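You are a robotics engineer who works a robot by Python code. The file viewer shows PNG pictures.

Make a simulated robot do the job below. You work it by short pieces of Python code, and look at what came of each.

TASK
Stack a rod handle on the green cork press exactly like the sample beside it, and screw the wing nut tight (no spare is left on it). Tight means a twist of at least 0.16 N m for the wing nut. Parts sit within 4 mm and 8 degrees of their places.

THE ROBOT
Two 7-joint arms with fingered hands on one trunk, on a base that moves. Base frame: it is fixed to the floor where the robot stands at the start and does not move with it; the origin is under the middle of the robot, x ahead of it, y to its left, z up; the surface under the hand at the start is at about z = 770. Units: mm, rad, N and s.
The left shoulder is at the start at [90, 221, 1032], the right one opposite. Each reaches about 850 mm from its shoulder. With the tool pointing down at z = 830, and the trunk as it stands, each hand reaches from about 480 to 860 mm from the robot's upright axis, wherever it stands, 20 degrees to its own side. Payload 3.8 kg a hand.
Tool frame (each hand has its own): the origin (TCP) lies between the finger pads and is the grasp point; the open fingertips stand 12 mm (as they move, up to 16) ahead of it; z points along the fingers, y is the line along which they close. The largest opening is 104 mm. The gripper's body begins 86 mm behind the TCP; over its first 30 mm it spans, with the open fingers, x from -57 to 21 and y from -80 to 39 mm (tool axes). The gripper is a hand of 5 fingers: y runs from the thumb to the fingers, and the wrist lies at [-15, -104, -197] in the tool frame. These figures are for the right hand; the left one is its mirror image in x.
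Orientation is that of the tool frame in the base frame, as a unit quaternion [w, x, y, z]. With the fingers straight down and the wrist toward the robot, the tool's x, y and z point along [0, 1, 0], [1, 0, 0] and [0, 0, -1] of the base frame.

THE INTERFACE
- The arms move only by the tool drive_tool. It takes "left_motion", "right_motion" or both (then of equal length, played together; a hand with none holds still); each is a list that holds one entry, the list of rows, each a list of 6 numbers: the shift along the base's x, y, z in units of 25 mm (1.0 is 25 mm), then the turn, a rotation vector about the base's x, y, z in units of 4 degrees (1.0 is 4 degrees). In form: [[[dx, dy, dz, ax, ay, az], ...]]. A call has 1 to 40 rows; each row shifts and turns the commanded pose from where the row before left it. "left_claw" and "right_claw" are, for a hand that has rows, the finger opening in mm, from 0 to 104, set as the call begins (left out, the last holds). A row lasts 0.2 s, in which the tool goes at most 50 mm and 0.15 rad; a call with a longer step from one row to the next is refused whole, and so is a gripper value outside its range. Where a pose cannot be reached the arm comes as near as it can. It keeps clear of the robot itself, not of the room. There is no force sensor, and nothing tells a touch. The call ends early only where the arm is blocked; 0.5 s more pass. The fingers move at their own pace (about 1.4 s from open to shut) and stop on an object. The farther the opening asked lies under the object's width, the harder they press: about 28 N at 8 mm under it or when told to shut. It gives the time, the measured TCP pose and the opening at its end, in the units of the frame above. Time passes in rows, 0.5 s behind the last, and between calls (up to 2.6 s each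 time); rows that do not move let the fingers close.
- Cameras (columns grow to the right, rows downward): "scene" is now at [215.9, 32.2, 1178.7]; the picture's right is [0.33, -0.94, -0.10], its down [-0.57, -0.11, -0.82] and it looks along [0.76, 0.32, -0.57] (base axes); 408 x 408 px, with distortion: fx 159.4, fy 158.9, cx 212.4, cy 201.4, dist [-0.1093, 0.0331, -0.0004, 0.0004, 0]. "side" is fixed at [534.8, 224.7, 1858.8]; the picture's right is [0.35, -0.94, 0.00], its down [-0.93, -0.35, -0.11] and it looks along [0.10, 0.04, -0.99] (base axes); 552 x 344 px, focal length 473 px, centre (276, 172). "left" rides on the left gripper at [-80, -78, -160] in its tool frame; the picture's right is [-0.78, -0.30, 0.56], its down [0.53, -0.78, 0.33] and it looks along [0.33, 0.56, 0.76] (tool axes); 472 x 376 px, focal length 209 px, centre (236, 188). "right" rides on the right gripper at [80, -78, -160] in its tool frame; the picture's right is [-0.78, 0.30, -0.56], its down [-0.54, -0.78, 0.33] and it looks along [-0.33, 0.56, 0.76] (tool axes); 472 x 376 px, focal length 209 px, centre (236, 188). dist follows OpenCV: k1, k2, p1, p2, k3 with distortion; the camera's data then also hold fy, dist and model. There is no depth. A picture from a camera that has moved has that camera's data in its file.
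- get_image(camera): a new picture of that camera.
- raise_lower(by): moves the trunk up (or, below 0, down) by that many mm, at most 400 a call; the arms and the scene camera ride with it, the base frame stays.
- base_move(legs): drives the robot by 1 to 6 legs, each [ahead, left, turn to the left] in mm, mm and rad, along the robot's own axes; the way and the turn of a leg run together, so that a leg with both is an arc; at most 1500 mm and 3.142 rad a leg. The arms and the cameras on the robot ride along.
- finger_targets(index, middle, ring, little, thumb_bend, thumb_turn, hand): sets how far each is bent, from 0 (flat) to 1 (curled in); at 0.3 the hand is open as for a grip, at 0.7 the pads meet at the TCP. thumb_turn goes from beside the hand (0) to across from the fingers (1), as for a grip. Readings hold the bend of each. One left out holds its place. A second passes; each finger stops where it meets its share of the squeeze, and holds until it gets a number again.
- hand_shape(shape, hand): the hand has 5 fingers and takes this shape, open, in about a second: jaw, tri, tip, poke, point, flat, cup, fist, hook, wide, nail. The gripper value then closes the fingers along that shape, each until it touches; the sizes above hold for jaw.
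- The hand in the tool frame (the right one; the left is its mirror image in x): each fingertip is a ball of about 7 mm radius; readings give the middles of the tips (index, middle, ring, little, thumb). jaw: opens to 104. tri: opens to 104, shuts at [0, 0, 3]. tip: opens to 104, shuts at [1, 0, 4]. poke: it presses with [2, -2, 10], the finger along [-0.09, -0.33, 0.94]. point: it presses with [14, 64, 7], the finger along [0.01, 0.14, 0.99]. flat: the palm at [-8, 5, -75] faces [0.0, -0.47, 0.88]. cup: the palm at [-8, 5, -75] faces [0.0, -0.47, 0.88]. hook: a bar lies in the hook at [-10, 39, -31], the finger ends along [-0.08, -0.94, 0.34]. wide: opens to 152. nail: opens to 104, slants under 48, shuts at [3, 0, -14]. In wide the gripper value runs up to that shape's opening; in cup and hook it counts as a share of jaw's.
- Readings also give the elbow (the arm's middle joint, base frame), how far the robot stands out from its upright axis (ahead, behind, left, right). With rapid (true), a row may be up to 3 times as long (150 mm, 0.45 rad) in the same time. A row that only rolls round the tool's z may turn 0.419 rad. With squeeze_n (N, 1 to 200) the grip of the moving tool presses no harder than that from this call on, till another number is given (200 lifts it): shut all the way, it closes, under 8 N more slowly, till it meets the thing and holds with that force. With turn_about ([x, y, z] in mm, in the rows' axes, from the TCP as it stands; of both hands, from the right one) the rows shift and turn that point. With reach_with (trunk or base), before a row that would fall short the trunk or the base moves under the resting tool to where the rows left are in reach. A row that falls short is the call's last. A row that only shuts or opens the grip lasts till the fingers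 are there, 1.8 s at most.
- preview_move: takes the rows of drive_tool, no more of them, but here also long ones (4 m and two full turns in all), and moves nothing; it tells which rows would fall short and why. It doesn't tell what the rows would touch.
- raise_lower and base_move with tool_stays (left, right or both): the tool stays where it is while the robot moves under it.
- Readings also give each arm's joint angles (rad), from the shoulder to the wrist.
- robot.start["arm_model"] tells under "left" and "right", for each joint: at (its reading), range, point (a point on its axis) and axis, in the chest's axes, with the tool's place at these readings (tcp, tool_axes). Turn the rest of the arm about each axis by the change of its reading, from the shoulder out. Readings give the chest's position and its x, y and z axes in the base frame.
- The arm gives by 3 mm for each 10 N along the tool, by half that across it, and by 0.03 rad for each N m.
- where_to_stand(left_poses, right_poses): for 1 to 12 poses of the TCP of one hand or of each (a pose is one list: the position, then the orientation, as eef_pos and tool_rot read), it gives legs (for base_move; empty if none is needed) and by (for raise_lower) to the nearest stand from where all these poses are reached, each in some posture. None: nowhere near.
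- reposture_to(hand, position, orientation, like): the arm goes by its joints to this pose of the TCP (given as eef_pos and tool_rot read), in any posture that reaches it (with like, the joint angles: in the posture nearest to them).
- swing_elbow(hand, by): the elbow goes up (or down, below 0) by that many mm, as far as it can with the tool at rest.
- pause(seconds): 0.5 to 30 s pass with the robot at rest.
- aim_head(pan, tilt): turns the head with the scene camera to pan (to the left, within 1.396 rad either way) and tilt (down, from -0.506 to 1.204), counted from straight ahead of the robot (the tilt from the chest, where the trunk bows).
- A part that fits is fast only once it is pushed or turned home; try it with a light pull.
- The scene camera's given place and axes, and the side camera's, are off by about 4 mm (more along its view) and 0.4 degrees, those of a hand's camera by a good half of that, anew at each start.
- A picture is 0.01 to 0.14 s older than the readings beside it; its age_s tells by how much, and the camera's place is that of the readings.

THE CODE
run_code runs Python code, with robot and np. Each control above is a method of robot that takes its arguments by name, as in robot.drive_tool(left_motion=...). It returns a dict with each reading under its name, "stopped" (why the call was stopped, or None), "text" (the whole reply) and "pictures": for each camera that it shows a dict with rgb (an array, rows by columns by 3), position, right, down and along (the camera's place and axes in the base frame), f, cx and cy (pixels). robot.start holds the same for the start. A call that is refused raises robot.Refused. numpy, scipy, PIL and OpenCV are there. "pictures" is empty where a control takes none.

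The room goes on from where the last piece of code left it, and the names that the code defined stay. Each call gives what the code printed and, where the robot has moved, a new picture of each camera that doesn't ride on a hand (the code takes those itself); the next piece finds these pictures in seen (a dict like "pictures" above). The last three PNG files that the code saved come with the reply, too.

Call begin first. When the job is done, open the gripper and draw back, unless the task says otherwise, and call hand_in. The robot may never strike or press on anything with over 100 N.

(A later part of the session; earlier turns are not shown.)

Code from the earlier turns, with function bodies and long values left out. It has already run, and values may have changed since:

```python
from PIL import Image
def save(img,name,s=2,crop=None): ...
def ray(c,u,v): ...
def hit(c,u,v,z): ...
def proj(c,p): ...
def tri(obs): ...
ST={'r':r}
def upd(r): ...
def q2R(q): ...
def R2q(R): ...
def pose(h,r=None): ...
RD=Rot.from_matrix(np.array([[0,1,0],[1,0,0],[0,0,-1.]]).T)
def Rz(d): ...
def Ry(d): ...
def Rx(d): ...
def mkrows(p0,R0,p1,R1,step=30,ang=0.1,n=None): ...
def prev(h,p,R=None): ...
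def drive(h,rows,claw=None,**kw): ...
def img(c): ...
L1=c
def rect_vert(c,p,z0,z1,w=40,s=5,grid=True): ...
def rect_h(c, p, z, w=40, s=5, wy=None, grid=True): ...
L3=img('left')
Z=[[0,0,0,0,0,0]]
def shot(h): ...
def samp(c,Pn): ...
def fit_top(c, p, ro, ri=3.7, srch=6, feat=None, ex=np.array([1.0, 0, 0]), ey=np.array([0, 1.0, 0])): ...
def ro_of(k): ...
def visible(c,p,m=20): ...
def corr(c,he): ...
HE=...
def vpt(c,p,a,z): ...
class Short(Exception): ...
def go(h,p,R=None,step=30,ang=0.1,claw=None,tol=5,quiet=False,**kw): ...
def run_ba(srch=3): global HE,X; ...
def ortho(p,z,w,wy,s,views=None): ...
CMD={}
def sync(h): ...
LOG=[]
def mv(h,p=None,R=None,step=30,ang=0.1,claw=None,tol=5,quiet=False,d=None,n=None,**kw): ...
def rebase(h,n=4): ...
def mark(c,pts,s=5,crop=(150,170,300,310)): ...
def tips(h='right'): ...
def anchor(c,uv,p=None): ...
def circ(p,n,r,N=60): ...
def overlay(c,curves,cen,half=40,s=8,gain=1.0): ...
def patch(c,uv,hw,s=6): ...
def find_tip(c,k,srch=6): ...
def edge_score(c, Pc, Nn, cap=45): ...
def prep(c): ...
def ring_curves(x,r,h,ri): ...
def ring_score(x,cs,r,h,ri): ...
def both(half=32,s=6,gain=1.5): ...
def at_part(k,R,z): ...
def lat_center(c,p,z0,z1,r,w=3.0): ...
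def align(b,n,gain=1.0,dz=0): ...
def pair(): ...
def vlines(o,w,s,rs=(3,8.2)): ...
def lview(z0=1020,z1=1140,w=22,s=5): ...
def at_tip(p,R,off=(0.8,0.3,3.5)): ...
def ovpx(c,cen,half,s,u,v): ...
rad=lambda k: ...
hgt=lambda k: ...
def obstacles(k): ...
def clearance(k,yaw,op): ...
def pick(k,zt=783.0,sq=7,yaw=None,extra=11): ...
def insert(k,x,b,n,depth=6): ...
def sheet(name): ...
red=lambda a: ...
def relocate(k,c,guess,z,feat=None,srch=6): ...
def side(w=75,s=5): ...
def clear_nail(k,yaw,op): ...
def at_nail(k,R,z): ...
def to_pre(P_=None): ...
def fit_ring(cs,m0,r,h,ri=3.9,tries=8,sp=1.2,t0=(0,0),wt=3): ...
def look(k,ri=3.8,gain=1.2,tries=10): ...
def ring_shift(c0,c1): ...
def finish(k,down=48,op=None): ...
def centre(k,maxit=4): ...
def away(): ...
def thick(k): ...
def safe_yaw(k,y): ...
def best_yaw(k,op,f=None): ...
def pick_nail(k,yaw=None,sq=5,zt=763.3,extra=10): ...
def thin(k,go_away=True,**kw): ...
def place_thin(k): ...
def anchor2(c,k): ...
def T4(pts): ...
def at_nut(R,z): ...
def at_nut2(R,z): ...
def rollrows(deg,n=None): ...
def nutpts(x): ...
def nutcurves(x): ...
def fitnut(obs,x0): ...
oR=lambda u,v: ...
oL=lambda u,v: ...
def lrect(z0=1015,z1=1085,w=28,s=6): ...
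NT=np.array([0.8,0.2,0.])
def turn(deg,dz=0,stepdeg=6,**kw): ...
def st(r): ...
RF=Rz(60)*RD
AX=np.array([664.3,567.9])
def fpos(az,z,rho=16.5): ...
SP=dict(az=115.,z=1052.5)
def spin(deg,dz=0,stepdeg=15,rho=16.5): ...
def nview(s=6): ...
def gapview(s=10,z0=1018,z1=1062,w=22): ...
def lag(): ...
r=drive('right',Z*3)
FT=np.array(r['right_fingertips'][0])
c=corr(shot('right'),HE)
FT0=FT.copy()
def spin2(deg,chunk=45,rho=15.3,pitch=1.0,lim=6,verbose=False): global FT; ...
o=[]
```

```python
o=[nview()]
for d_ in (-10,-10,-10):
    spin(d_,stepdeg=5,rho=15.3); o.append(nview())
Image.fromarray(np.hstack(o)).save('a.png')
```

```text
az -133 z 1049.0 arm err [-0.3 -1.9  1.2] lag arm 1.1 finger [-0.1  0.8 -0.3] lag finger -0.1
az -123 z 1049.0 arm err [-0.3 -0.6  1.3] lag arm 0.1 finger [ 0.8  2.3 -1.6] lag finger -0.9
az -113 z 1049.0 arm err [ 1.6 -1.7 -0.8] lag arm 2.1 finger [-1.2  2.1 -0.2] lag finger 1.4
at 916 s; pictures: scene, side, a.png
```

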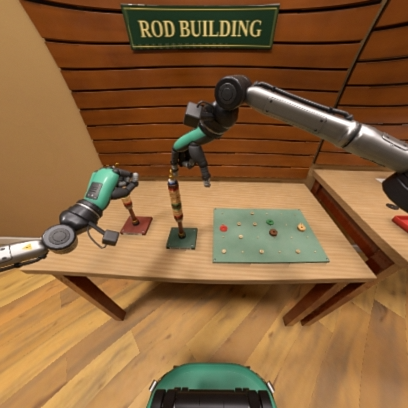

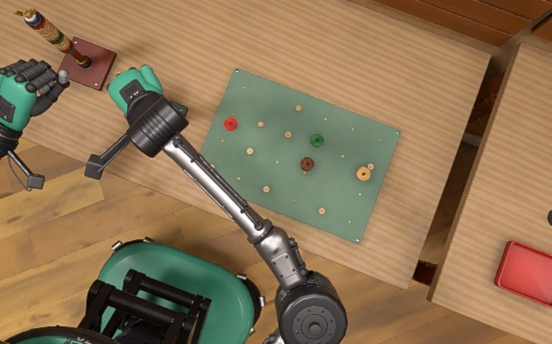

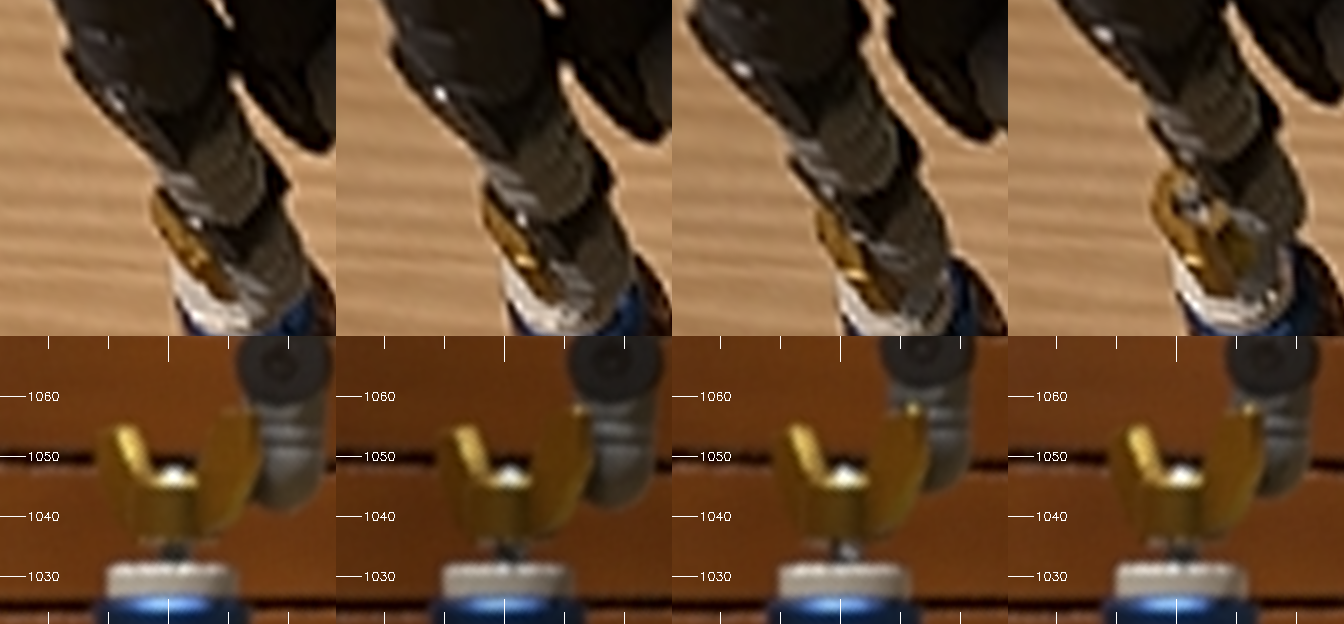

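```python
print(rebase('right',3)); FT=np.array(ST['r']['right_fingertips'][0])*0.5+FT0*0.5
SP['z']=1049.6
def spin2(deg,chunk=45,rho=14.4,pitch=1.0,lim=6,armlim=3.8):
    global FT
    import io,contextlib
    out=[]; ok=True
    for i in range(int(round(deg/chunk))):
        with contextlib.redirect_stdout(io.StringIO()): r=spin(chunk,stepdeg=9,rho=rho,dz=-pitch*chunk/360)
        ft=np.array(r['right_fingertips'][0]); lg=lag(); a=np.radians(SP['az']); t=np.array([np.sin(a),-np.cos(a),0])
        arm=-(LOG[-1][1]@t); out.append((round(SP['az']%360),round(ft[1]-FT0[1],1),round(lg,1),round(arm,1)))
        FT=0.3*FT+0.7*ft
        if lg>lim or np.linalg.norm(LOG[-1][1][:2])>armlim or r.get('stopped') or abs(ft[1]-FT0[1])>14: print('resistance'); ok=False; break
    print([tuple(float(v) for v in x) for x in out],'z',round(SP['z'],1),'err',LOG[-1][1].round(1))
    return ok
o=[]
for i in range(3):
    ok=spin2(180); o.append(gapview())
    if not ok: break
Image.fromarray(np.hstack(o)).save('a.png')
```

```text
[ 0.35909289 -1.38689752  0.59378777]
[(202.0, -3.0, 2.4, 1.3), (157.0, -3.0, 2.1, 1.1), (112.0, -1.0, -0.3, 0.7), (67.0, 1.4, 1.2, 1.8)] z 1049.1 err [-0.9  2.6 -0.5]
[(22.0, 0.7, 1.2, 1.5), (337.0, 1.2, 2.7, 2.2), (292.0, 0.2, 2.7, 3.4), (247.0, -2.1, 0.3, 0.9)] z 1048.6 err [1.1 0.4 1. ]
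[(202.0, -3.3, -0.3, -0.2), (157.0, -2.8, 2.8, 2.5), (112.0, -1.6, -0.1, -0.1), (67.0, 0.1, 1.3, 2.2)] z 1048.1 err [-2.1  0.7  0.7]
at 934 s; pictures: scene, side, a.png
```

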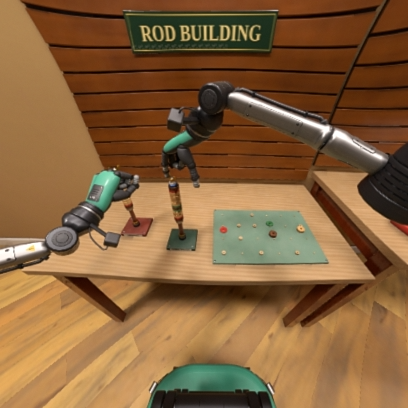

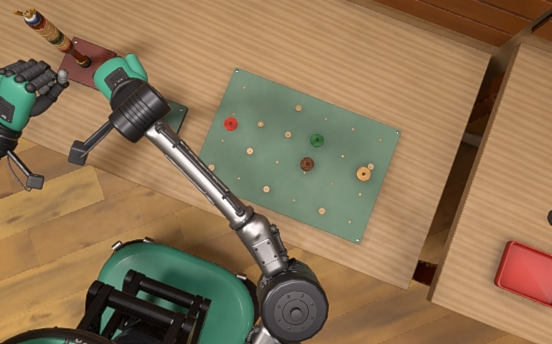

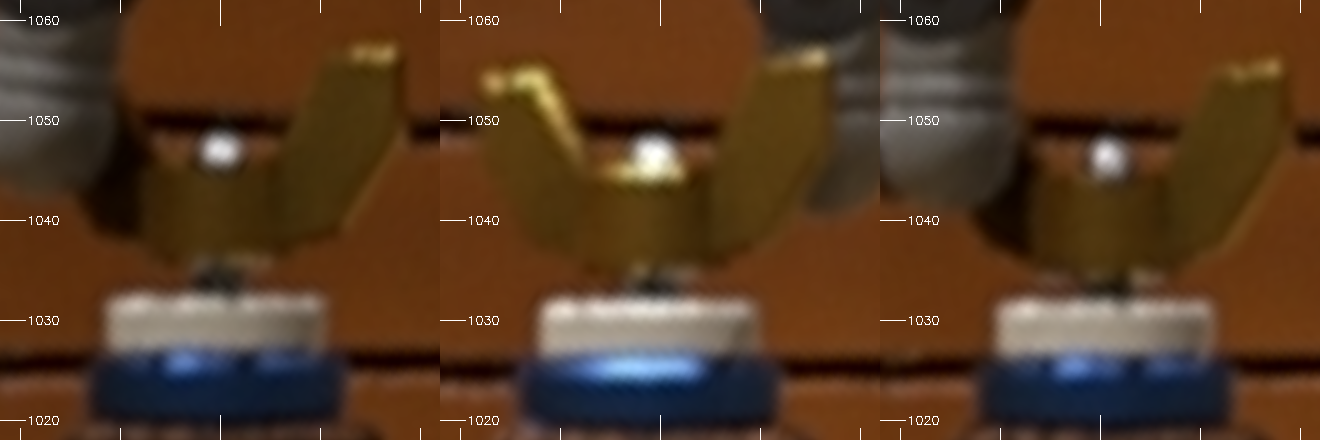

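```python
o=[]
for i in range(3):
    ok=spin2(180,armlim=4.2); o.append(gapview())
    if not ok: break
Image.fromarray(np.hstack(o)).save('a.png')
```

```text
[(22.0, 2.0, 3.5, 2.2), (337.0, 0.6, 2.6, 3.3), (292.0, 0.2, 1.0, 1.9), (247.0, -0.9, 1.5, 0.9)] z 1047.6 err [1.3 0.6 0.7]
resistance
[(202.0, -1.8, 4.1, 2.4), (157.0, -2.3, 1.9, 1.2), (112.0, 0.9, -0.8, 1.0), (67.0, -1.2, 9.1, 7.3)] z 1047.1 err [-6.2  4.   2.1]
at 947 s; pictures: scene, side, a.png
```

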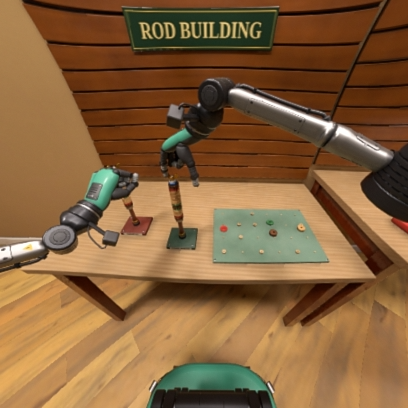

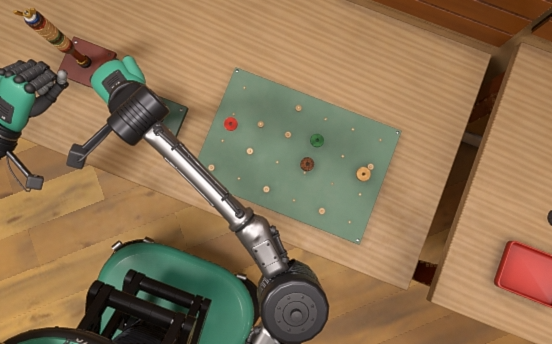

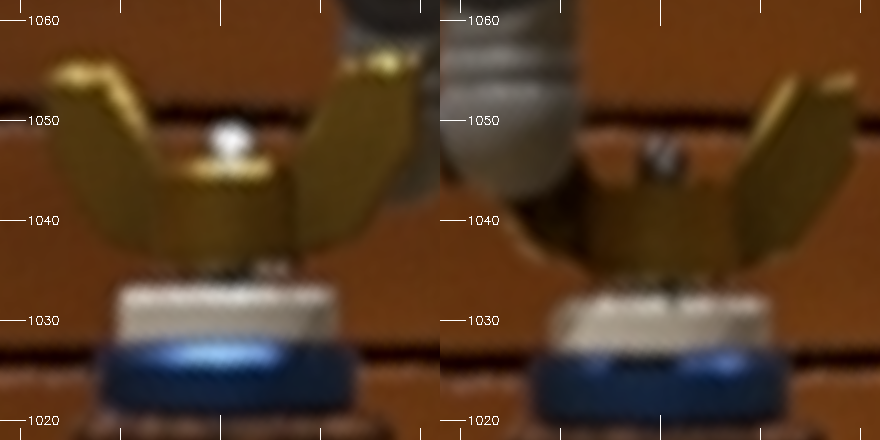

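```python
o=[gapview()]
for d_ in (-15,-15,-15):
    spin(d_,stepdeg=5,rho=14.6)
o.append(gapview())
mv('right',d=[0,0,35],step=6)
o.append(gapview())
Image.fromarray(np.hstack(o)).save('a.png')
mv('right',[640,480,1130],Rz(45)*RD)
save(img('left'),'b.png',8,(280,130,380,210))
```

```text
az -998 z 1047.1 arm err [-4.6  3.4  2.4] lag arm 5.0 finger [-2.1 -0.4 -0.4] lag finger -1.8
az -983 z 1047.1 arm err [-3.9  2.2  2.1] lag arm 3.6 finger [-2.   2.  -0.3] lag finger -2.8
az -968 z 1047.1 arm err [-1.1  3.   0.9] lag arm -0.1 finger [-3.3  2.3 -1.2] lag finger -3.9
right cmd [ 635.   536.8 1086.1] err [-0.6  0.8  1.9] ang [ 0.1 -0.1  0.2] w 88.2
right cmd [ 640.  480. 1130.] err [0.5 0.5 1.5] ang [ 0.   0.1 -0. ] w 88.2
at 952 s; pictures: scene, side, a.png, b.png
```

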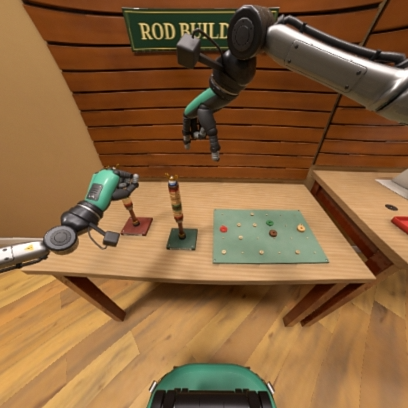

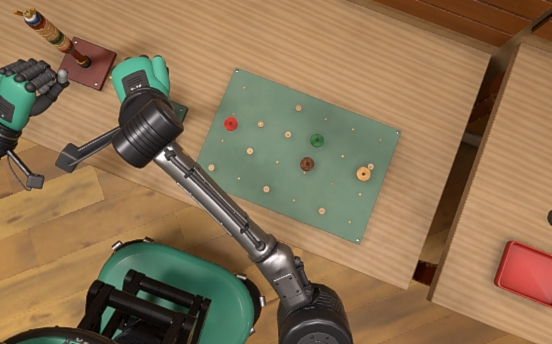

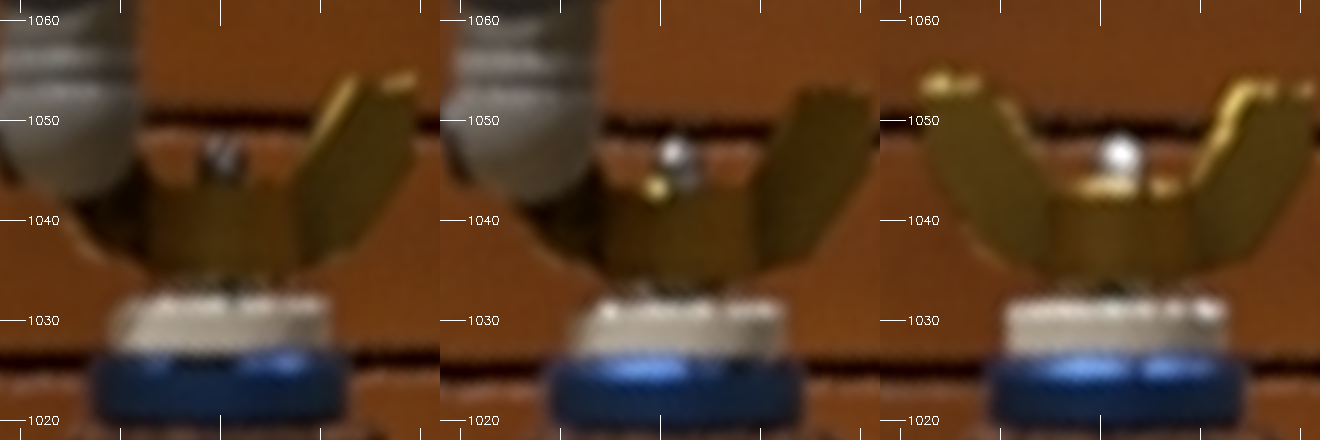

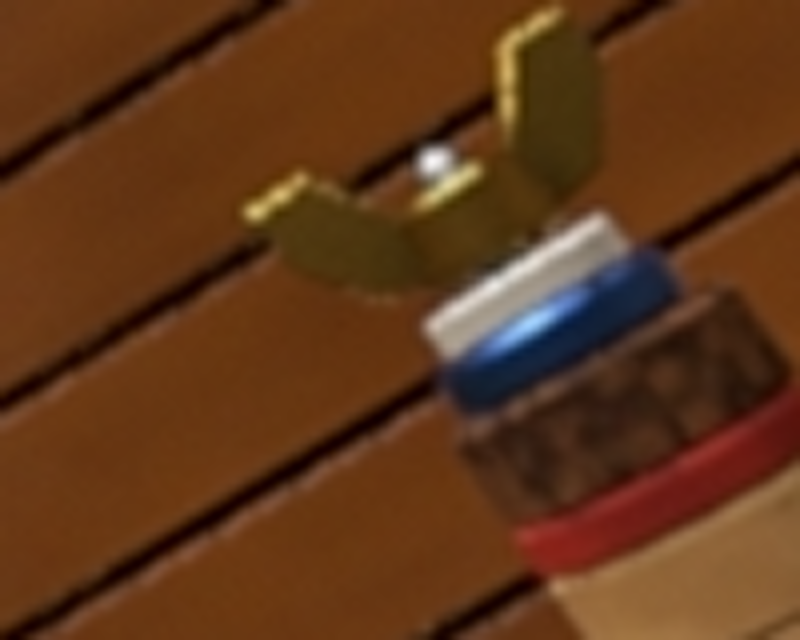

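```python
import inspect
print(CMD, SP, FT, AX)
print({k:v for k,v in ST['r'].items() if k not in ('pictures','text')})
nview()
```

```text
{'right': (array([ 640.,  480., 1130.]), Rotation.from_matrix(array([[-0.70710678,  0.70710678,  0.        ],
                            [ 0.70710678,  0.70710678,  0.        ],
                            [ 0.        ,  0.        , -1.        ]]))), 'left': (array([ 660.4,  681.2, 1030.9]), Rotation.from_matrix(array([[ 0.26071226,  0.41221977,  0.87298567],
                            [ 0.96541339, -0.11363313, -0.23465825],
                            [ 0.00246933,  0.90397034, -0.42758804]])))} {'az': -968.0, 'z': 1047.1} [ 1.70161803 50.56589573  4.00087234] [664.3 567.9]
{'stopped': None, 't': 952.3, 'left_eef_pos': [659.4, 681.5, 1031.3], 'left_tool_rot': [0.424, 0.67, 0.513, 0.327], 'left_width': 96.1, 'left_shape': 'fist', 'left_bend': [1.0, 1.0, 1.0, 1.0, 0.86, 0.85], 'left_fingertips': [[-6.5, -5.1, -58.4], [9.3, -7.1, -57.5], [25.2, -8.4, -63.0], [36.9, -10.2, -67.0], [-20.0, 18.1, -20.1]], 'left_joint angles': [1.831, 1.48, -2.021, 2.262, -0.922, -0.724, 2.283], 'left_elbow': [212.8, 961.4, 1117.2], 'right_eef_pos': [640.5, 480.5, 1131.5], 'right_tool_rot': [-0.001, 0.383, 0.924, 0.0], 'right_width': 88.2, 'right_shape': 'tip', 'right_bend': [0.36, 0.93, 0.95, 0.96, 0.37, 0.98], 'right_fingertips': [[0.4, 51.3, 4.0], [-9.7, -3.8, -46.8], [-26.1, -7.1, -56.4], [-35.8, -7.2, -62.7], [-0.1, -52.6, 2.5]], 'right_joint angles': [2.037, 0.443, -1.375, 1.501, 1.62, -1.293, 0.34], 'right_elbow': [419.2, 131.7, 1214.9], "right joints allow a turn about the tool's z of": [2.094, -1.396], 'trunk travel left (down, up)': [-204.0, 252.0], 'robot x, y, heading': [105.7, 450.4, 0.002], 'stands out': [600.0, 378.0, 578.0, 391.0], 'chest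 position': [117.1, 451.0, 1132.8], 'chest axes': [[0.9864, 0.0015, -0.1644], [-0.0016, 1.0, -0.0002], [0.1644, 0.0004, 0.9864]], 'head pan, tilt': [-0.002, 0.501]}
at 952 s; pictures: none, as the robot has not moved
```

```python
G0=gapview(12)
save(G0,'g0.png') if 'name' not in inspect.getsource(save) else None
```

```text
at 952 s; pictures: none, as the robot has not moved
```

```python
G0=gapview(12); save(G0,'g0.png',1)
L=img('left'); save(L,'l.png',2)
Rr=img('right'); save(Rr,'r.png',2)
```

```text
at 952 s; pictures: g0.png, l.png, r.png
```

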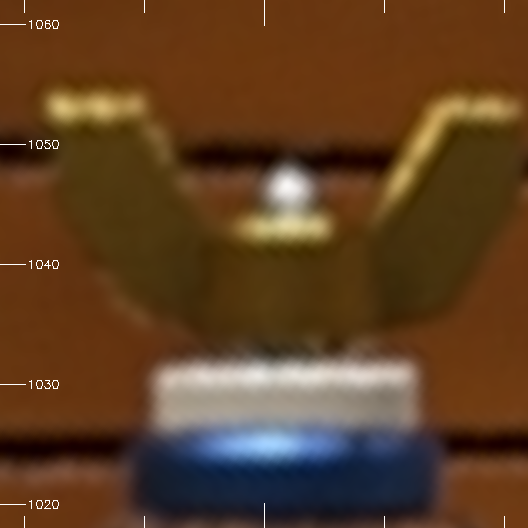

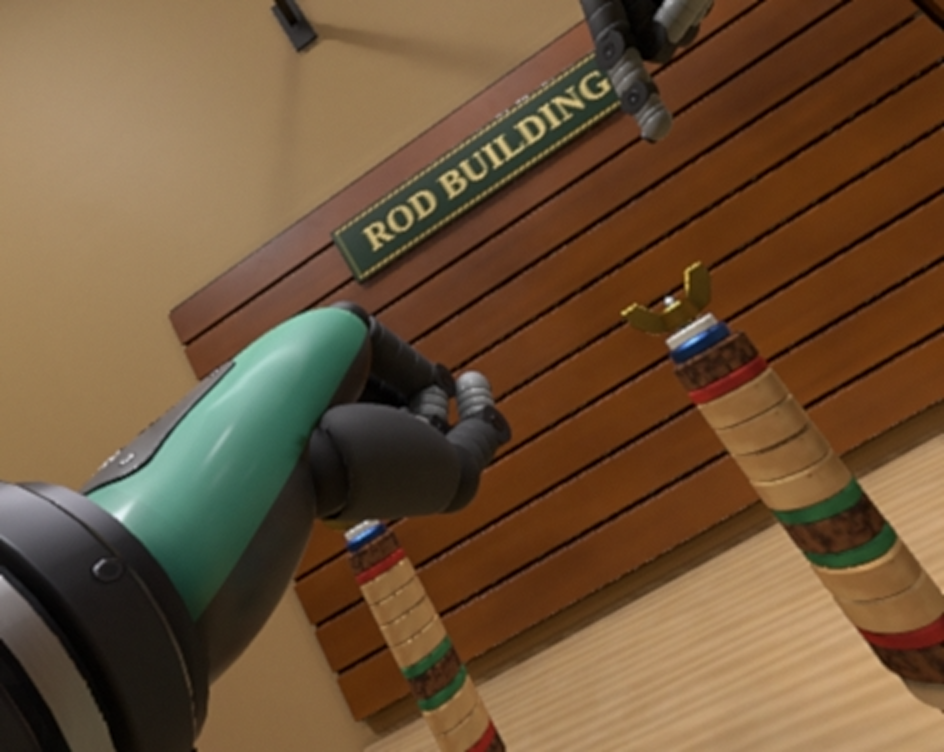

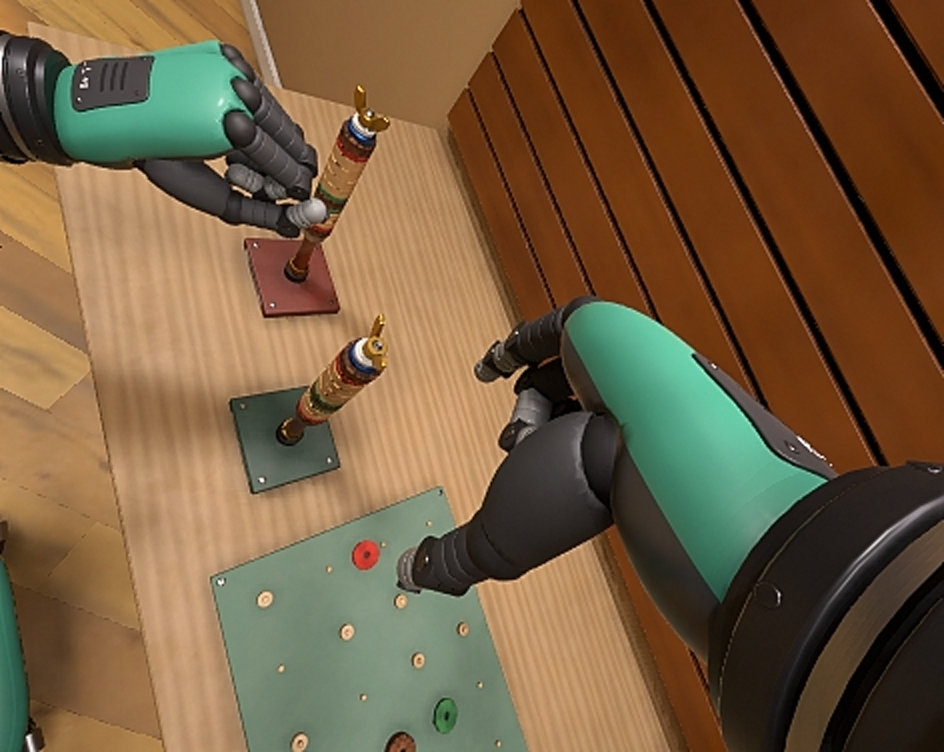

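```python
FT=np.array(ST['r']['right_fingertips'][0]); print(FT)
mv('right',fpos(320,1085,17),RF,step=20)
mv('right',fpos(320,1062,17),RF,step=8)
mv('right',fpos(320,1048,17),RF,step=4)
SP['az']=320; SP['z']=1048
print(ST['r']['right_fingertips'][0])
save(nview(8),'n.png',1)
```

```text
[ 0.4 51.3  4. ]
right cmd [ 652.   512.3 1089. ] err [0.9 0.8 0.7] ang [-0.2  0.1  0.1] w 88.2
right cmd [ 652.   512.3 1066. ] err [-0.1  1.1  1.3] ang [-0.1  0.  -0. ] w 88.2
right cmd [ 652.   512.3 1052. ] err [-0.3  2.8  1. ] ang [-0.1  0.  -0. ] w 88.2
[0.4, 51.3, 4.0]
at 956 s; pictures: scene, side, n.png
```

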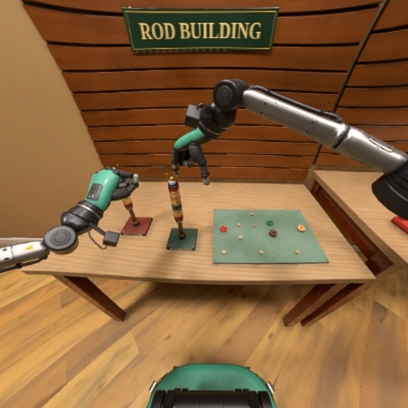

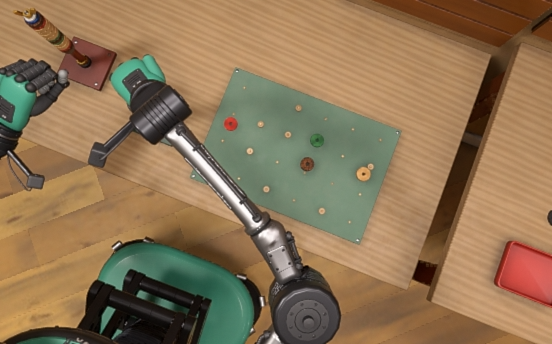

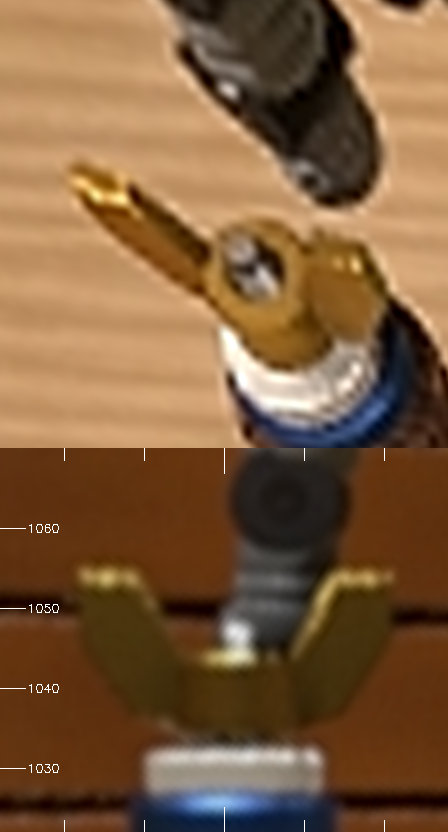

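```python
def topv(s=6):
    c=corr(shot('right'),HE)
    return rect_h(c,AX,1053.5,28,s,grid=False)
ims=[np.vstack([topv(),lrect(1022,1062,28,6)])]
for k in range(4):
    spin(12,stepdeg=6,rho=16,dz=-0.3)
    ims.append(np.vstack([topv(),lrect(1022,1062,28,6)]))
    if lag()>5: break
save(np.hstack(ims),'n.png',1)
```

```text
az 308 z 1047.7 arm err [-0.7  1.1  0.5] lag arm 0.1 finger [0. 0. 0.] lag finger 0.0
az 296 z 1047.4 arm err [-0.7  1.8  0.8] lag arm 0.2 finger [0. 0. 0.] lag finger 0.0
az 284 z 1047.1 arm err [ 0.1  0.1 -0.6] lag arm 0.1 finger [0. 0. 0.] lag finger 0.0
az 272 z 1046.8 arm err [0.5 0.3 0.7] lag arm 0.6 finger [-1.1  1.  -0.1] lag finger 1.5
at 959 s; pictures: scene, side, n.png
```

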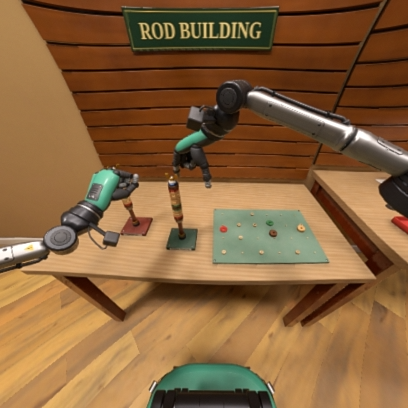

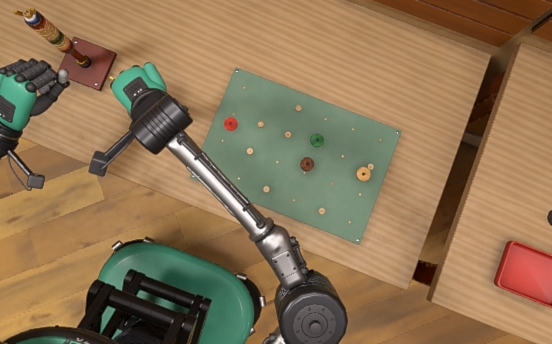

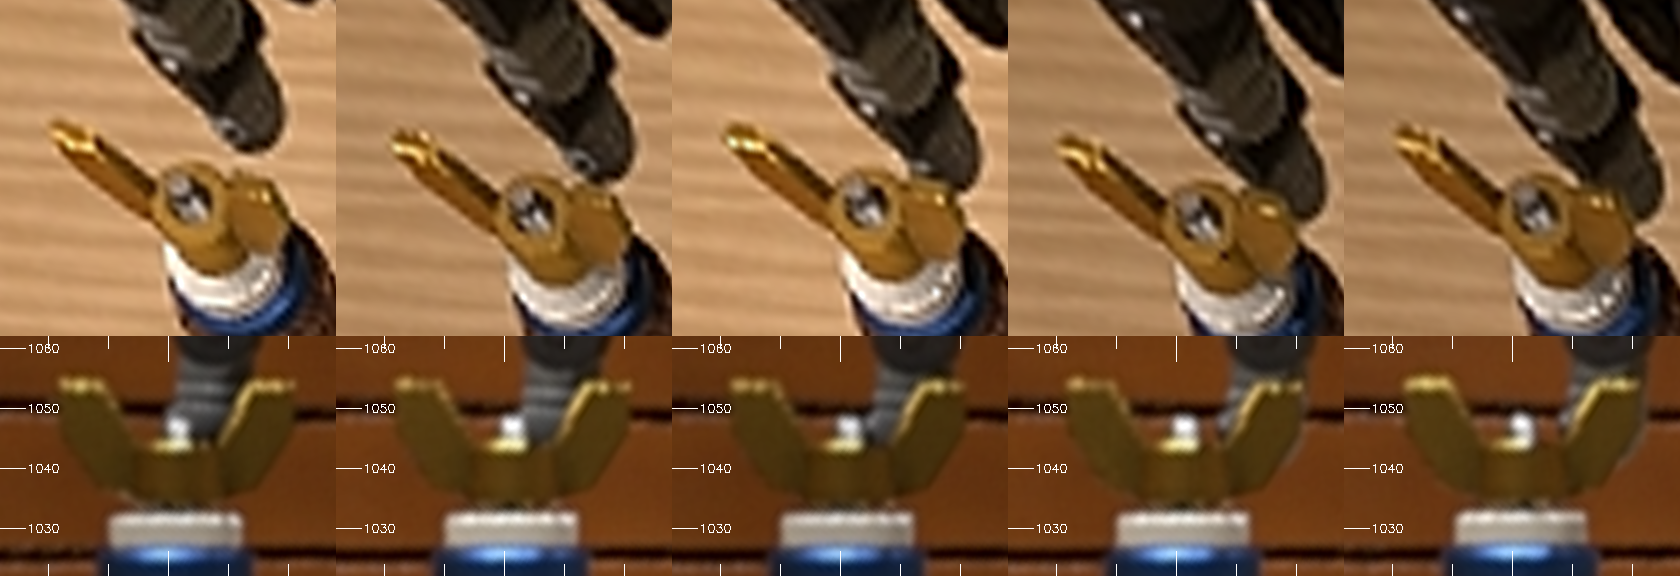

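```python
ims=[]
for k in range(5):
    spin(8,stepdeg=4,rho=16,dz=0)
    ims.append(np.vstack([topv(),lrect(1022,1062,28,6)]))
    if lag()>7 or np.linalg.norm(LOG[-1][1][:2])>4.5: break
save(np.hstack(ims),'n.png',1)
```

```text
az 264 z 1046.8 arm err [2.4 0.  0.7] lag arm 2.4 finger [-1.1  1.  -0.1] lag finger 1.4
az 256 z 1046.8 arm err [ 3.3 -0.6  0.4] lag arm 3.3 finger [-1.1  1.1 -1. ] lag finger 1.4
az 248 z 1046.8 arm err [ 4.9 -0.9  0.8] lag arm 4.9 finger [-1.6  0.2  0.5] lag finger 1.6
at 961 s; pictures: scene, side, n.png
```

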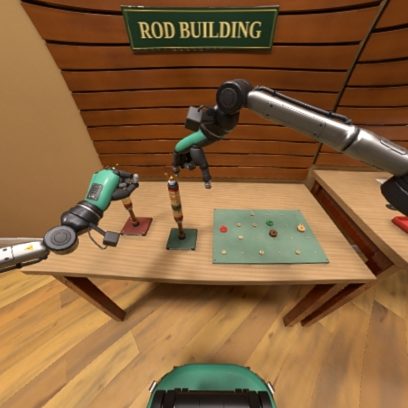

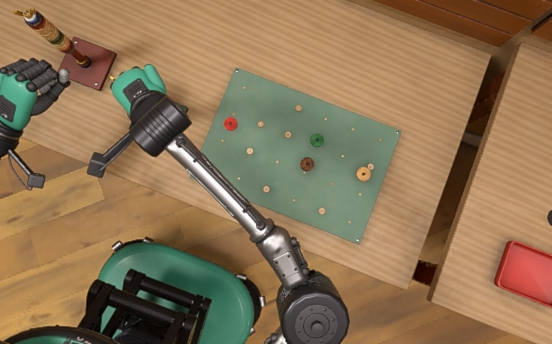

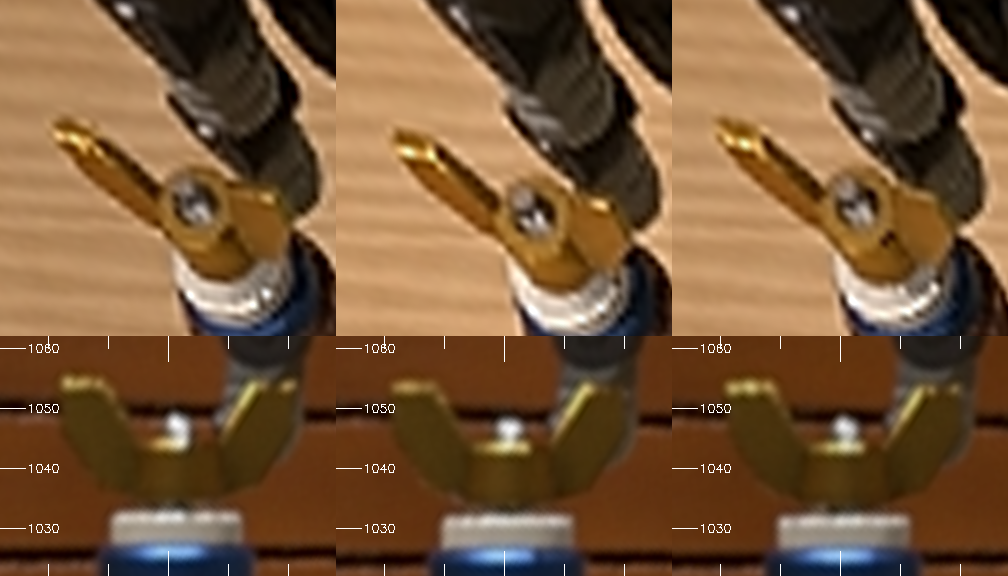

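```python
spin(-56,stepdeg=8,rho=16,dz=0)
a=np.vstack([topv(),lrect(1022,1062,28,6)])
mv('right',fpos(SP['az'],1090,17),RF,step=10)
b=np.vstack([topv(),lrect(1022,1062,28,6)])
save(np.hstack([a,b]),'n.png',1)
print(L1.keys(), L1['position'], L3['position'], img('left')['position'])
s1=rect_vert(L1,[729.5,780,1048],1018,1062,22,12); s3=rect_vert(L3,[729.5,780,1048],1018,1062,22,12)
save(np.hstack([s1,s3,gapview(12)]),'g.png',1)
```

```text
az 304 z 1046.8 arm err [0.9 1.5 1.9] lag arm 1.5 finger [ 2.3 -2.6  0.7] lag finger -3.3
right cmd [ 648.5  509.2 1094. ] err [0.1 0.2 1.6] ang [-0.  -0.1  0.1] w 88.3
dict_keys(['position', 'right', 'down', 'along', 'f', 'cx', 'cy', 'age_s', 'rgb']) [527.3 810.9 982.4] [ 546.5  799.2 1053.6] [ 467.1  649.4 1028.7]
at 964 s; pictures: scene, side, n.png, g.png
```

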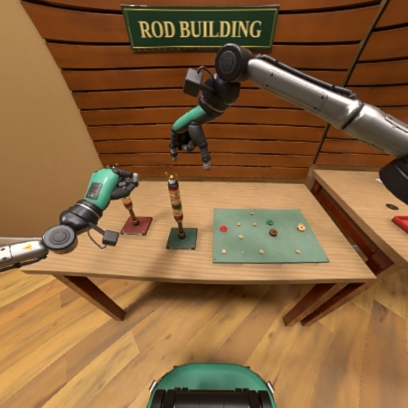

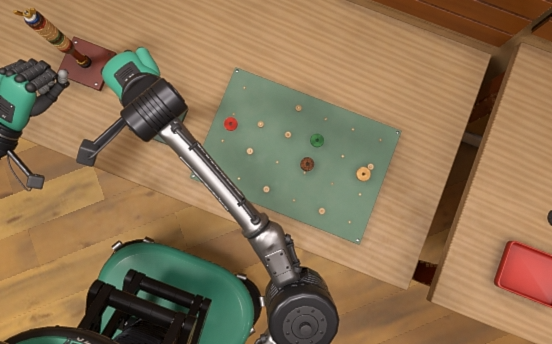

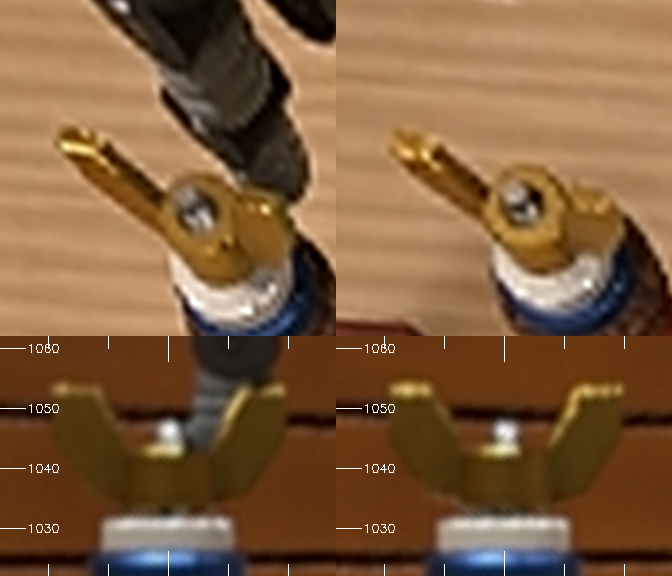

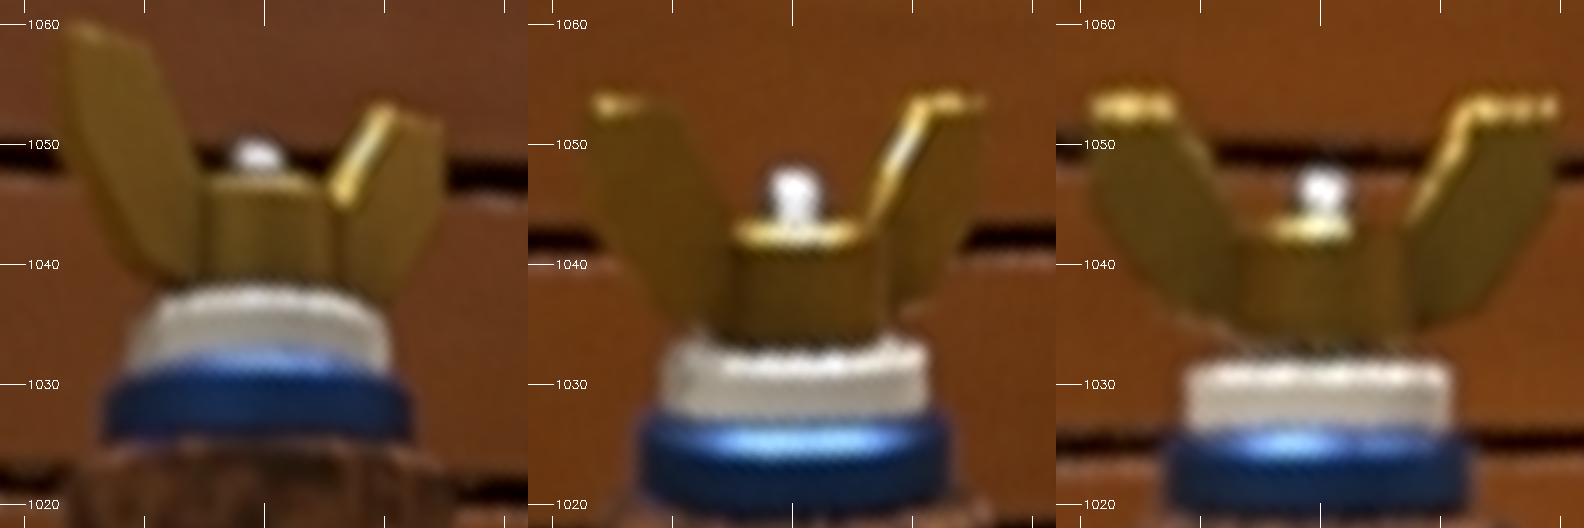

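```python
for l in LOG[-14:]: print(l[0],np.round(l[1],1),np.round(l[2],2))
```

```text
right [-0.6  0.8  1.9] [ 0.08 -0.14  0.18]
right [0.5 0.5 1.5] [ 0.04  0.11 -0.03]
right [0.9 0.8 0.7] [-0.22  0.06  0.09]
right [-0.1  1.1  1.3] [-0.11  0.03 -0.02]
right [-0.3  2.8  1. ] [-0.11  0.03 -0.02]
right [-0.7  1.1  0.5] [-0.14 -0.08 -0.02]
right [-0.7  1.8  0.8] [-0.14 -0.08 -0.02]
right [ 0.1  0.1 -0.6] [-0.11  0.03 -0.02]
right [0.5 0.3 0.7] [-0.22  0.06 -0.27]
right [2.4 0.  0.7] [-0.08  0.14 -0.49]
right [ 3.3 -0.6  0.4] [-0.22  0.06 -0.96]
right [ 4.9 -0.9  0.8] [-0.11  0.03 -1.21]
right [0.9 1.5 1.9] [-0.19  0.17 -0.02]
right [0.1 0.2 1.6] [-0.03 -0.11  0.09]
at 964 s; pictures: none, as the robot has not moved
```

```python
for l in LOG[-40:-12]: print(l[0],np.round(l[1],1),np.round(l[2],2))
```

```text
right [-0.6 -0.5  0.6] [-0.22  0.06 -0.07]
right [-0.6  0.8  0.7] [ 0.11 -0.03  0.04]
right [ 1.2 -0.3 -1.4] [ 0.11 -0.03  0.04]
right [ 1.6 -0.8 -0.1] [-0.03 -0.11 -0.44]
right [ 0.4 -1.4 -0.7] [-0.14 -0.08  0.04]
right [-1.7  2.4 -0.8] [-0.03 -0.11  0.29]
right [-0.9  2.6 -0.5] [-0.03 -0.11  0.29]
right [-0.   1.6 -0.4] [0.  0.  0.4]
right [0.7 2.1 2. ] [ 0.27 -0.31  0.18]
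right [ 2.7  2.4 -0.1] [ 0.08 -0.14 -0.29]
right [1.1 0.4 1. ] [-0.03 -0.11 -0.29]
right [ 0.7  0.6 -0.4] [-0.17 -0.19 -0.18]
right [-1.4 -2.1 -0.5] [-0.11  0.03  0.04]
right [-0.5  1.7  1.6] [ 0.05 -0.25  0.29]
right [-2.1  0.7  0.7] [ 0.08 -0.14  0.29]
right [-0.5  2.2  0.8] [ 0.08 -0.14  0.29]
right [1.7 2.9 0.9] [-0.03 -0.11  0.29]
right [ 1.6  0.9 -0.4] [ 0.05 -0.25 -0.18]
right [1.3 0.6 0.7] [-0.03 -0.11 -0.29]
right [ 2.2 -1.7  0. ] [-0.14 -0.08 -0.66]
right [-0.3 -1.1  1.6] [-0.   -0.   -0.18]
right [-1.6  1.3  2. ] [0.  0.  0.4]
right [-6.2  4.   2.1] [0.14 0.08 1.12]
right [-4.6  3.4  2.4] [ 0.11 -0.03  1.23]
right [-3.9  2.2  2.1] [ 0.11 -0.03  0.98]
right [-1.1  3.   0.9] [-0.03 -0.11  0.51]
right [-0.6  0.8  1.9] [ 0.08 -0.14  0.18]
right [0.5 0.5 1.5] [ 0.04  0.11 -0.03]
at 964 s; pictures: none, as the robot has not moved
```

```python
print(NT)
mv('right',[AX[0],AX[1],1100],RF,step=15)
for y in (110,115,120):
    try: print(y, prev('right',[AX[0],AX[1],1052],Rz(y)*RD))
    except Exception as e: print(y,e)
```

```text
[0.8 0.2 0. ]
right cmd [ 664.3  567.9 1100. ] err [0.3 0.1 0.4] ang [-0.1  0.   0.1] w 88.3
every row is in reach
right fingertips at the last pose, as now bent (base frame): [[647.0, 617.0, 1049.0], [674.0, 568.0, 1100.0], [690.0, 571.0, 1109.0], [701.0, 573.0, 1115.0], [682.0, 520.0, 1050.0]]
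110 {'stopped': None, 'text': 'every row is in reach\nright fingertips at the last pose, as now bent (base frame): [[647.0, 617.0, 1049.0], [674.0, 568.0, 1100.0], [690.0, 571.0, 1109.0], [701.0, 573.0, 1115.0], [682.0, 520.0, 1050.0]]', 'every row is in reach': '', 'right fingertips at the last pose, as now bent (base frame)': [[647.0, 617.0, 1049.0], [674.0, 568.0, 1100.0], [690.0, 571.0, 1109.0], [701.0, 573.0, 1115.0], [682.0, 520.0, 1050.0]], 'pictures': {}}
right hand would fall short: row 7 (row 7: the arm is stretched; short by 3.0 mm and 0.052 rad; no clear posture reaches the last pose from here; it does with the base 100.0 mm ahead and 0.0 to the left; it does with the tool turned by [0.105, -0.244, 0.0] rad about the base axes; with reach_with the robot looks for a place from which the rows are in reach)
right fingertips at the last pose, as now bent (base frame): [[643.0, 615.0, 1049.0], [674.0, 569.0, 1100.0], [690.0, 573.0, 1109.0], [700.0, 576.0, 1115.0], [686.0, 522.0, 1050.0]]
115 {'stopped': None, 'text': 'right hand would fall short: row 7 (row 7: the arm is stretched; short by 3.0 mm and 0.052 rad; no clear posture reaches the last pose from here; it does with the base 100.0 mm ahead and 0.0 to the left; it does with the tool turned by [0.105, -0.244, 0.0] rad about the base axes; with reach_with the robot looks for a place from which the rows are in reach)\nright fingertips at the last pose, as now bent (base frame): [[643.0, 615.0, 1049.0], [674.0, 569.0, 1100.0], [690.0, 573.0, 1109.0], [700.0, 576.0, 1115.0], [686.0, 522.0, 1050.0]]', 'right hand would fall short': 'row 7 (row 7: the arm is stretched; short by 3.0 mm and 0.052 rad; no clear posture reaches the last pose from here; it does with the base 100.0 mm ahead and 0.0 to the left; it does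 with the tool turned by [0.105, -0.244, 0.0] rad about the base axes; with reach_with the robot looks for a place from which the rows are in reach)', 'right fingertips at the last pose, as now bent (base frame)': [[643.0, 615.0, 1049.0], [674.0, 569.0, 1100.0], [690.0, 573.0, 1109.0], [700.0, 576.0, 1115.0], [686.0, 522.0, 1050.0]], 'pictures': {}}
right hand would fall short: row 8 (row 8: the arm is stretched; short by 6.0 mm and 0.122 rad; no clear posture reaches the last pose from here; it does with the base 100.0 mm ahead and 0.0 to the left; it does with the tool turned by [0.506, -0.14, 0.0] rad about the base axes; with reach_with the robot looks for a place from which the rows are in reach)
right fingertips at the last pose, as now bent (base frame): [[639.0, 613.0, 1048.0], [674.0, 570.0, 1099.0], [689.0, 575.0, 1108.0], [699.0, 580.0, 1114.0], [690.0, 524.0, 1049.0]]
120 {'stopped': None, 'text': 'right hand would fall short: row 8 (row 8: the arm is stretched; short by 6.0 mm and 0.122 rad; no clear posture reaches the last pose from here; it does with the base 100.0 mm ahead and 0.0 to the left; it does with the tool turned by [0.506, -0.14, 0.0] rad about the base axes; with reach_with the robot looks for a place from which the rows are in reach)\nright fingertips at the last pose, as now bent (base frame): [[639.0, 613.0, 1048.0], [674.0, 570.0, 1099.0], [689.0, 575.0, 1108.0], [699.0, 580.0, 1114.0], [690.0, 524.0, 1049.0]]', 'right hand would fall short': 'row 8 (row 8: the arm is stretched; short by 6.0 mm and 0.122 rad; no clear posture reaches the last pose from here; it does with the base 100.0 mm ahead and 0.0 to the left; it does with the tool turned by [0.506, -0.14, 0.0] rad about the base axes; with reach_with the robot looks for a place from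 which the rows are in reach)', 'right fingertips at the last pose, as now bent (base frame)': [[639.0, 613.0, 1048.0], [674.0, 570.0, 1099.0], [689.0, 575.0, 1108.0], [699.0, 580.0, 1114.0], [690.0, 524.0, 1049.0]], 'pictures': {}}
at 966 s; pictures: scene, side
```

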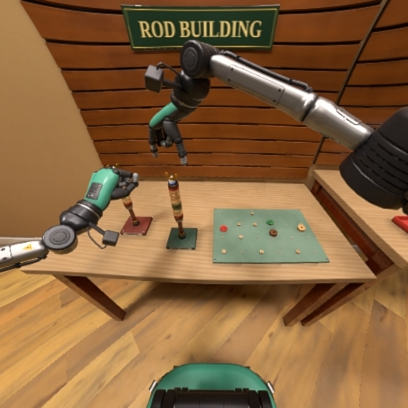

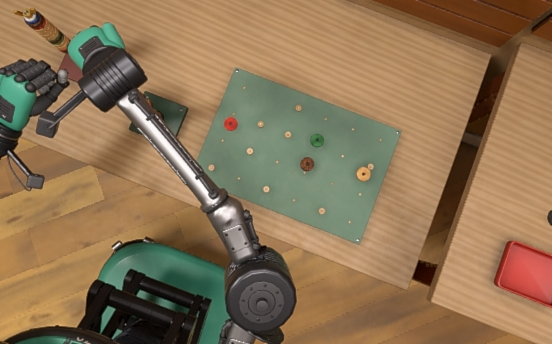

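```python
R107=Rz(107)*RD
mv('right',[AX[0],AX[1],1080],R107,step=15,ang=0.08,claw=16)
r=drive('right',[[0,0,0,0,0,0]]*3,16)
ft=np.array(r['right_fingertips']); print(ft, r['right_width'])
NT=(ft[0]+ft[4])/2; print('NT',NT, 'axis az offset',np.degrees(np.arctan2(*(ft[0]-ft[4])[[0,1]])))
pc=np.r_[AX,1047.5]-R107.apply(NT); print(pc)
mv('right',pc+[0,0,18],step=6,claw=34)
mv('right',pc+[0,0,16],step=6)
save(np.vstack([topv(8),lrect(1022,1075,28,8)]),'n.png',1)
```

```text
right cmd [ 664.3  567.9 1080. ] err [ 0.  -0.9  1.1] ang [ 0.1 -0.2  0.1] w 17.5
[[ -0.1  15.    3.3]
 [ -9.7  -3.8 -46.8]
 [-24.9  -7.2 -54.4]
 [-35.7  -8.7 -61. ]
 [  0.7 -16.5   2.8]] 17.5
NT [ 0.3  -0.75  3.05] axis az offset -1.4548181767524615
[ 664.36761265  568.70494008 1050.55      ]
right cmd [ 664.4  568.7 1068.6] err [0.6 0.6 2. ] ang [-0.1 -0.1 -0.1] w 34.8
right cmd [ 664.4  568.7 1066.6] err [-0.6  0.8  1. ] ang [-0.1 -0.1  0. ] w 35.0
at 970 s; pictures: scene, side, n.png
```

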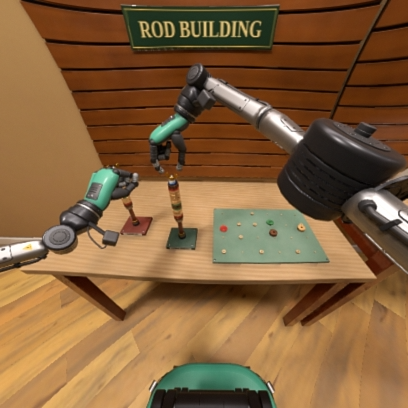

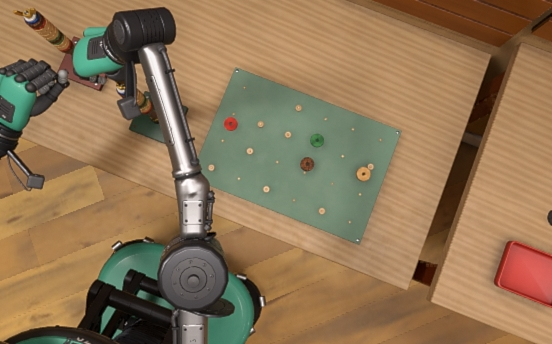

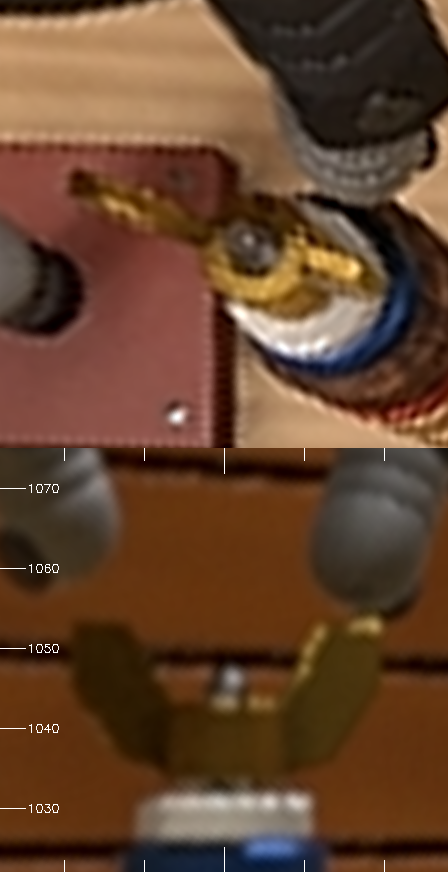

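```python
mv('right',pc+[0,-0.5,-1],step=4)
r=mv('right',pc+[0,-0.5,-1],claw=15,n=4)
r=drive('right',[[0,0,0,0,0,0]]*2)
ft0=np.array(r['right_fingertips']); print(ft0[[0,4]], r['right_width'])
p1,R1=pose('right'); print(p1-CMD['right'][0], np.degrees((R1*CMD['right'][1].inv()).as_rotvec()))
save(np.vstack([topv(8),lrect(1022,1075,28,8)]),'n.png',1)
```

```text
right cmd [ 664.4  568.2 1049.6] err [-0.3  0.2  0.9] ang [-0.1 -0.1 -0.1] w 35.0
right cmd [ 664.4  568.2 1049.6] err [-1.2  1.4  2.2] ang [ 0.  -0.1  0. ] w 15.2
[[  1.1   8.1   2.3]
 [ -1.6 -15.4   1.7]] 15.0
[-0.66761265  0.39505992  2.65      ] [ 0.01693749 -0.11333142  0.02186839]
at 974 s; pictures: scene, side, n.png
```

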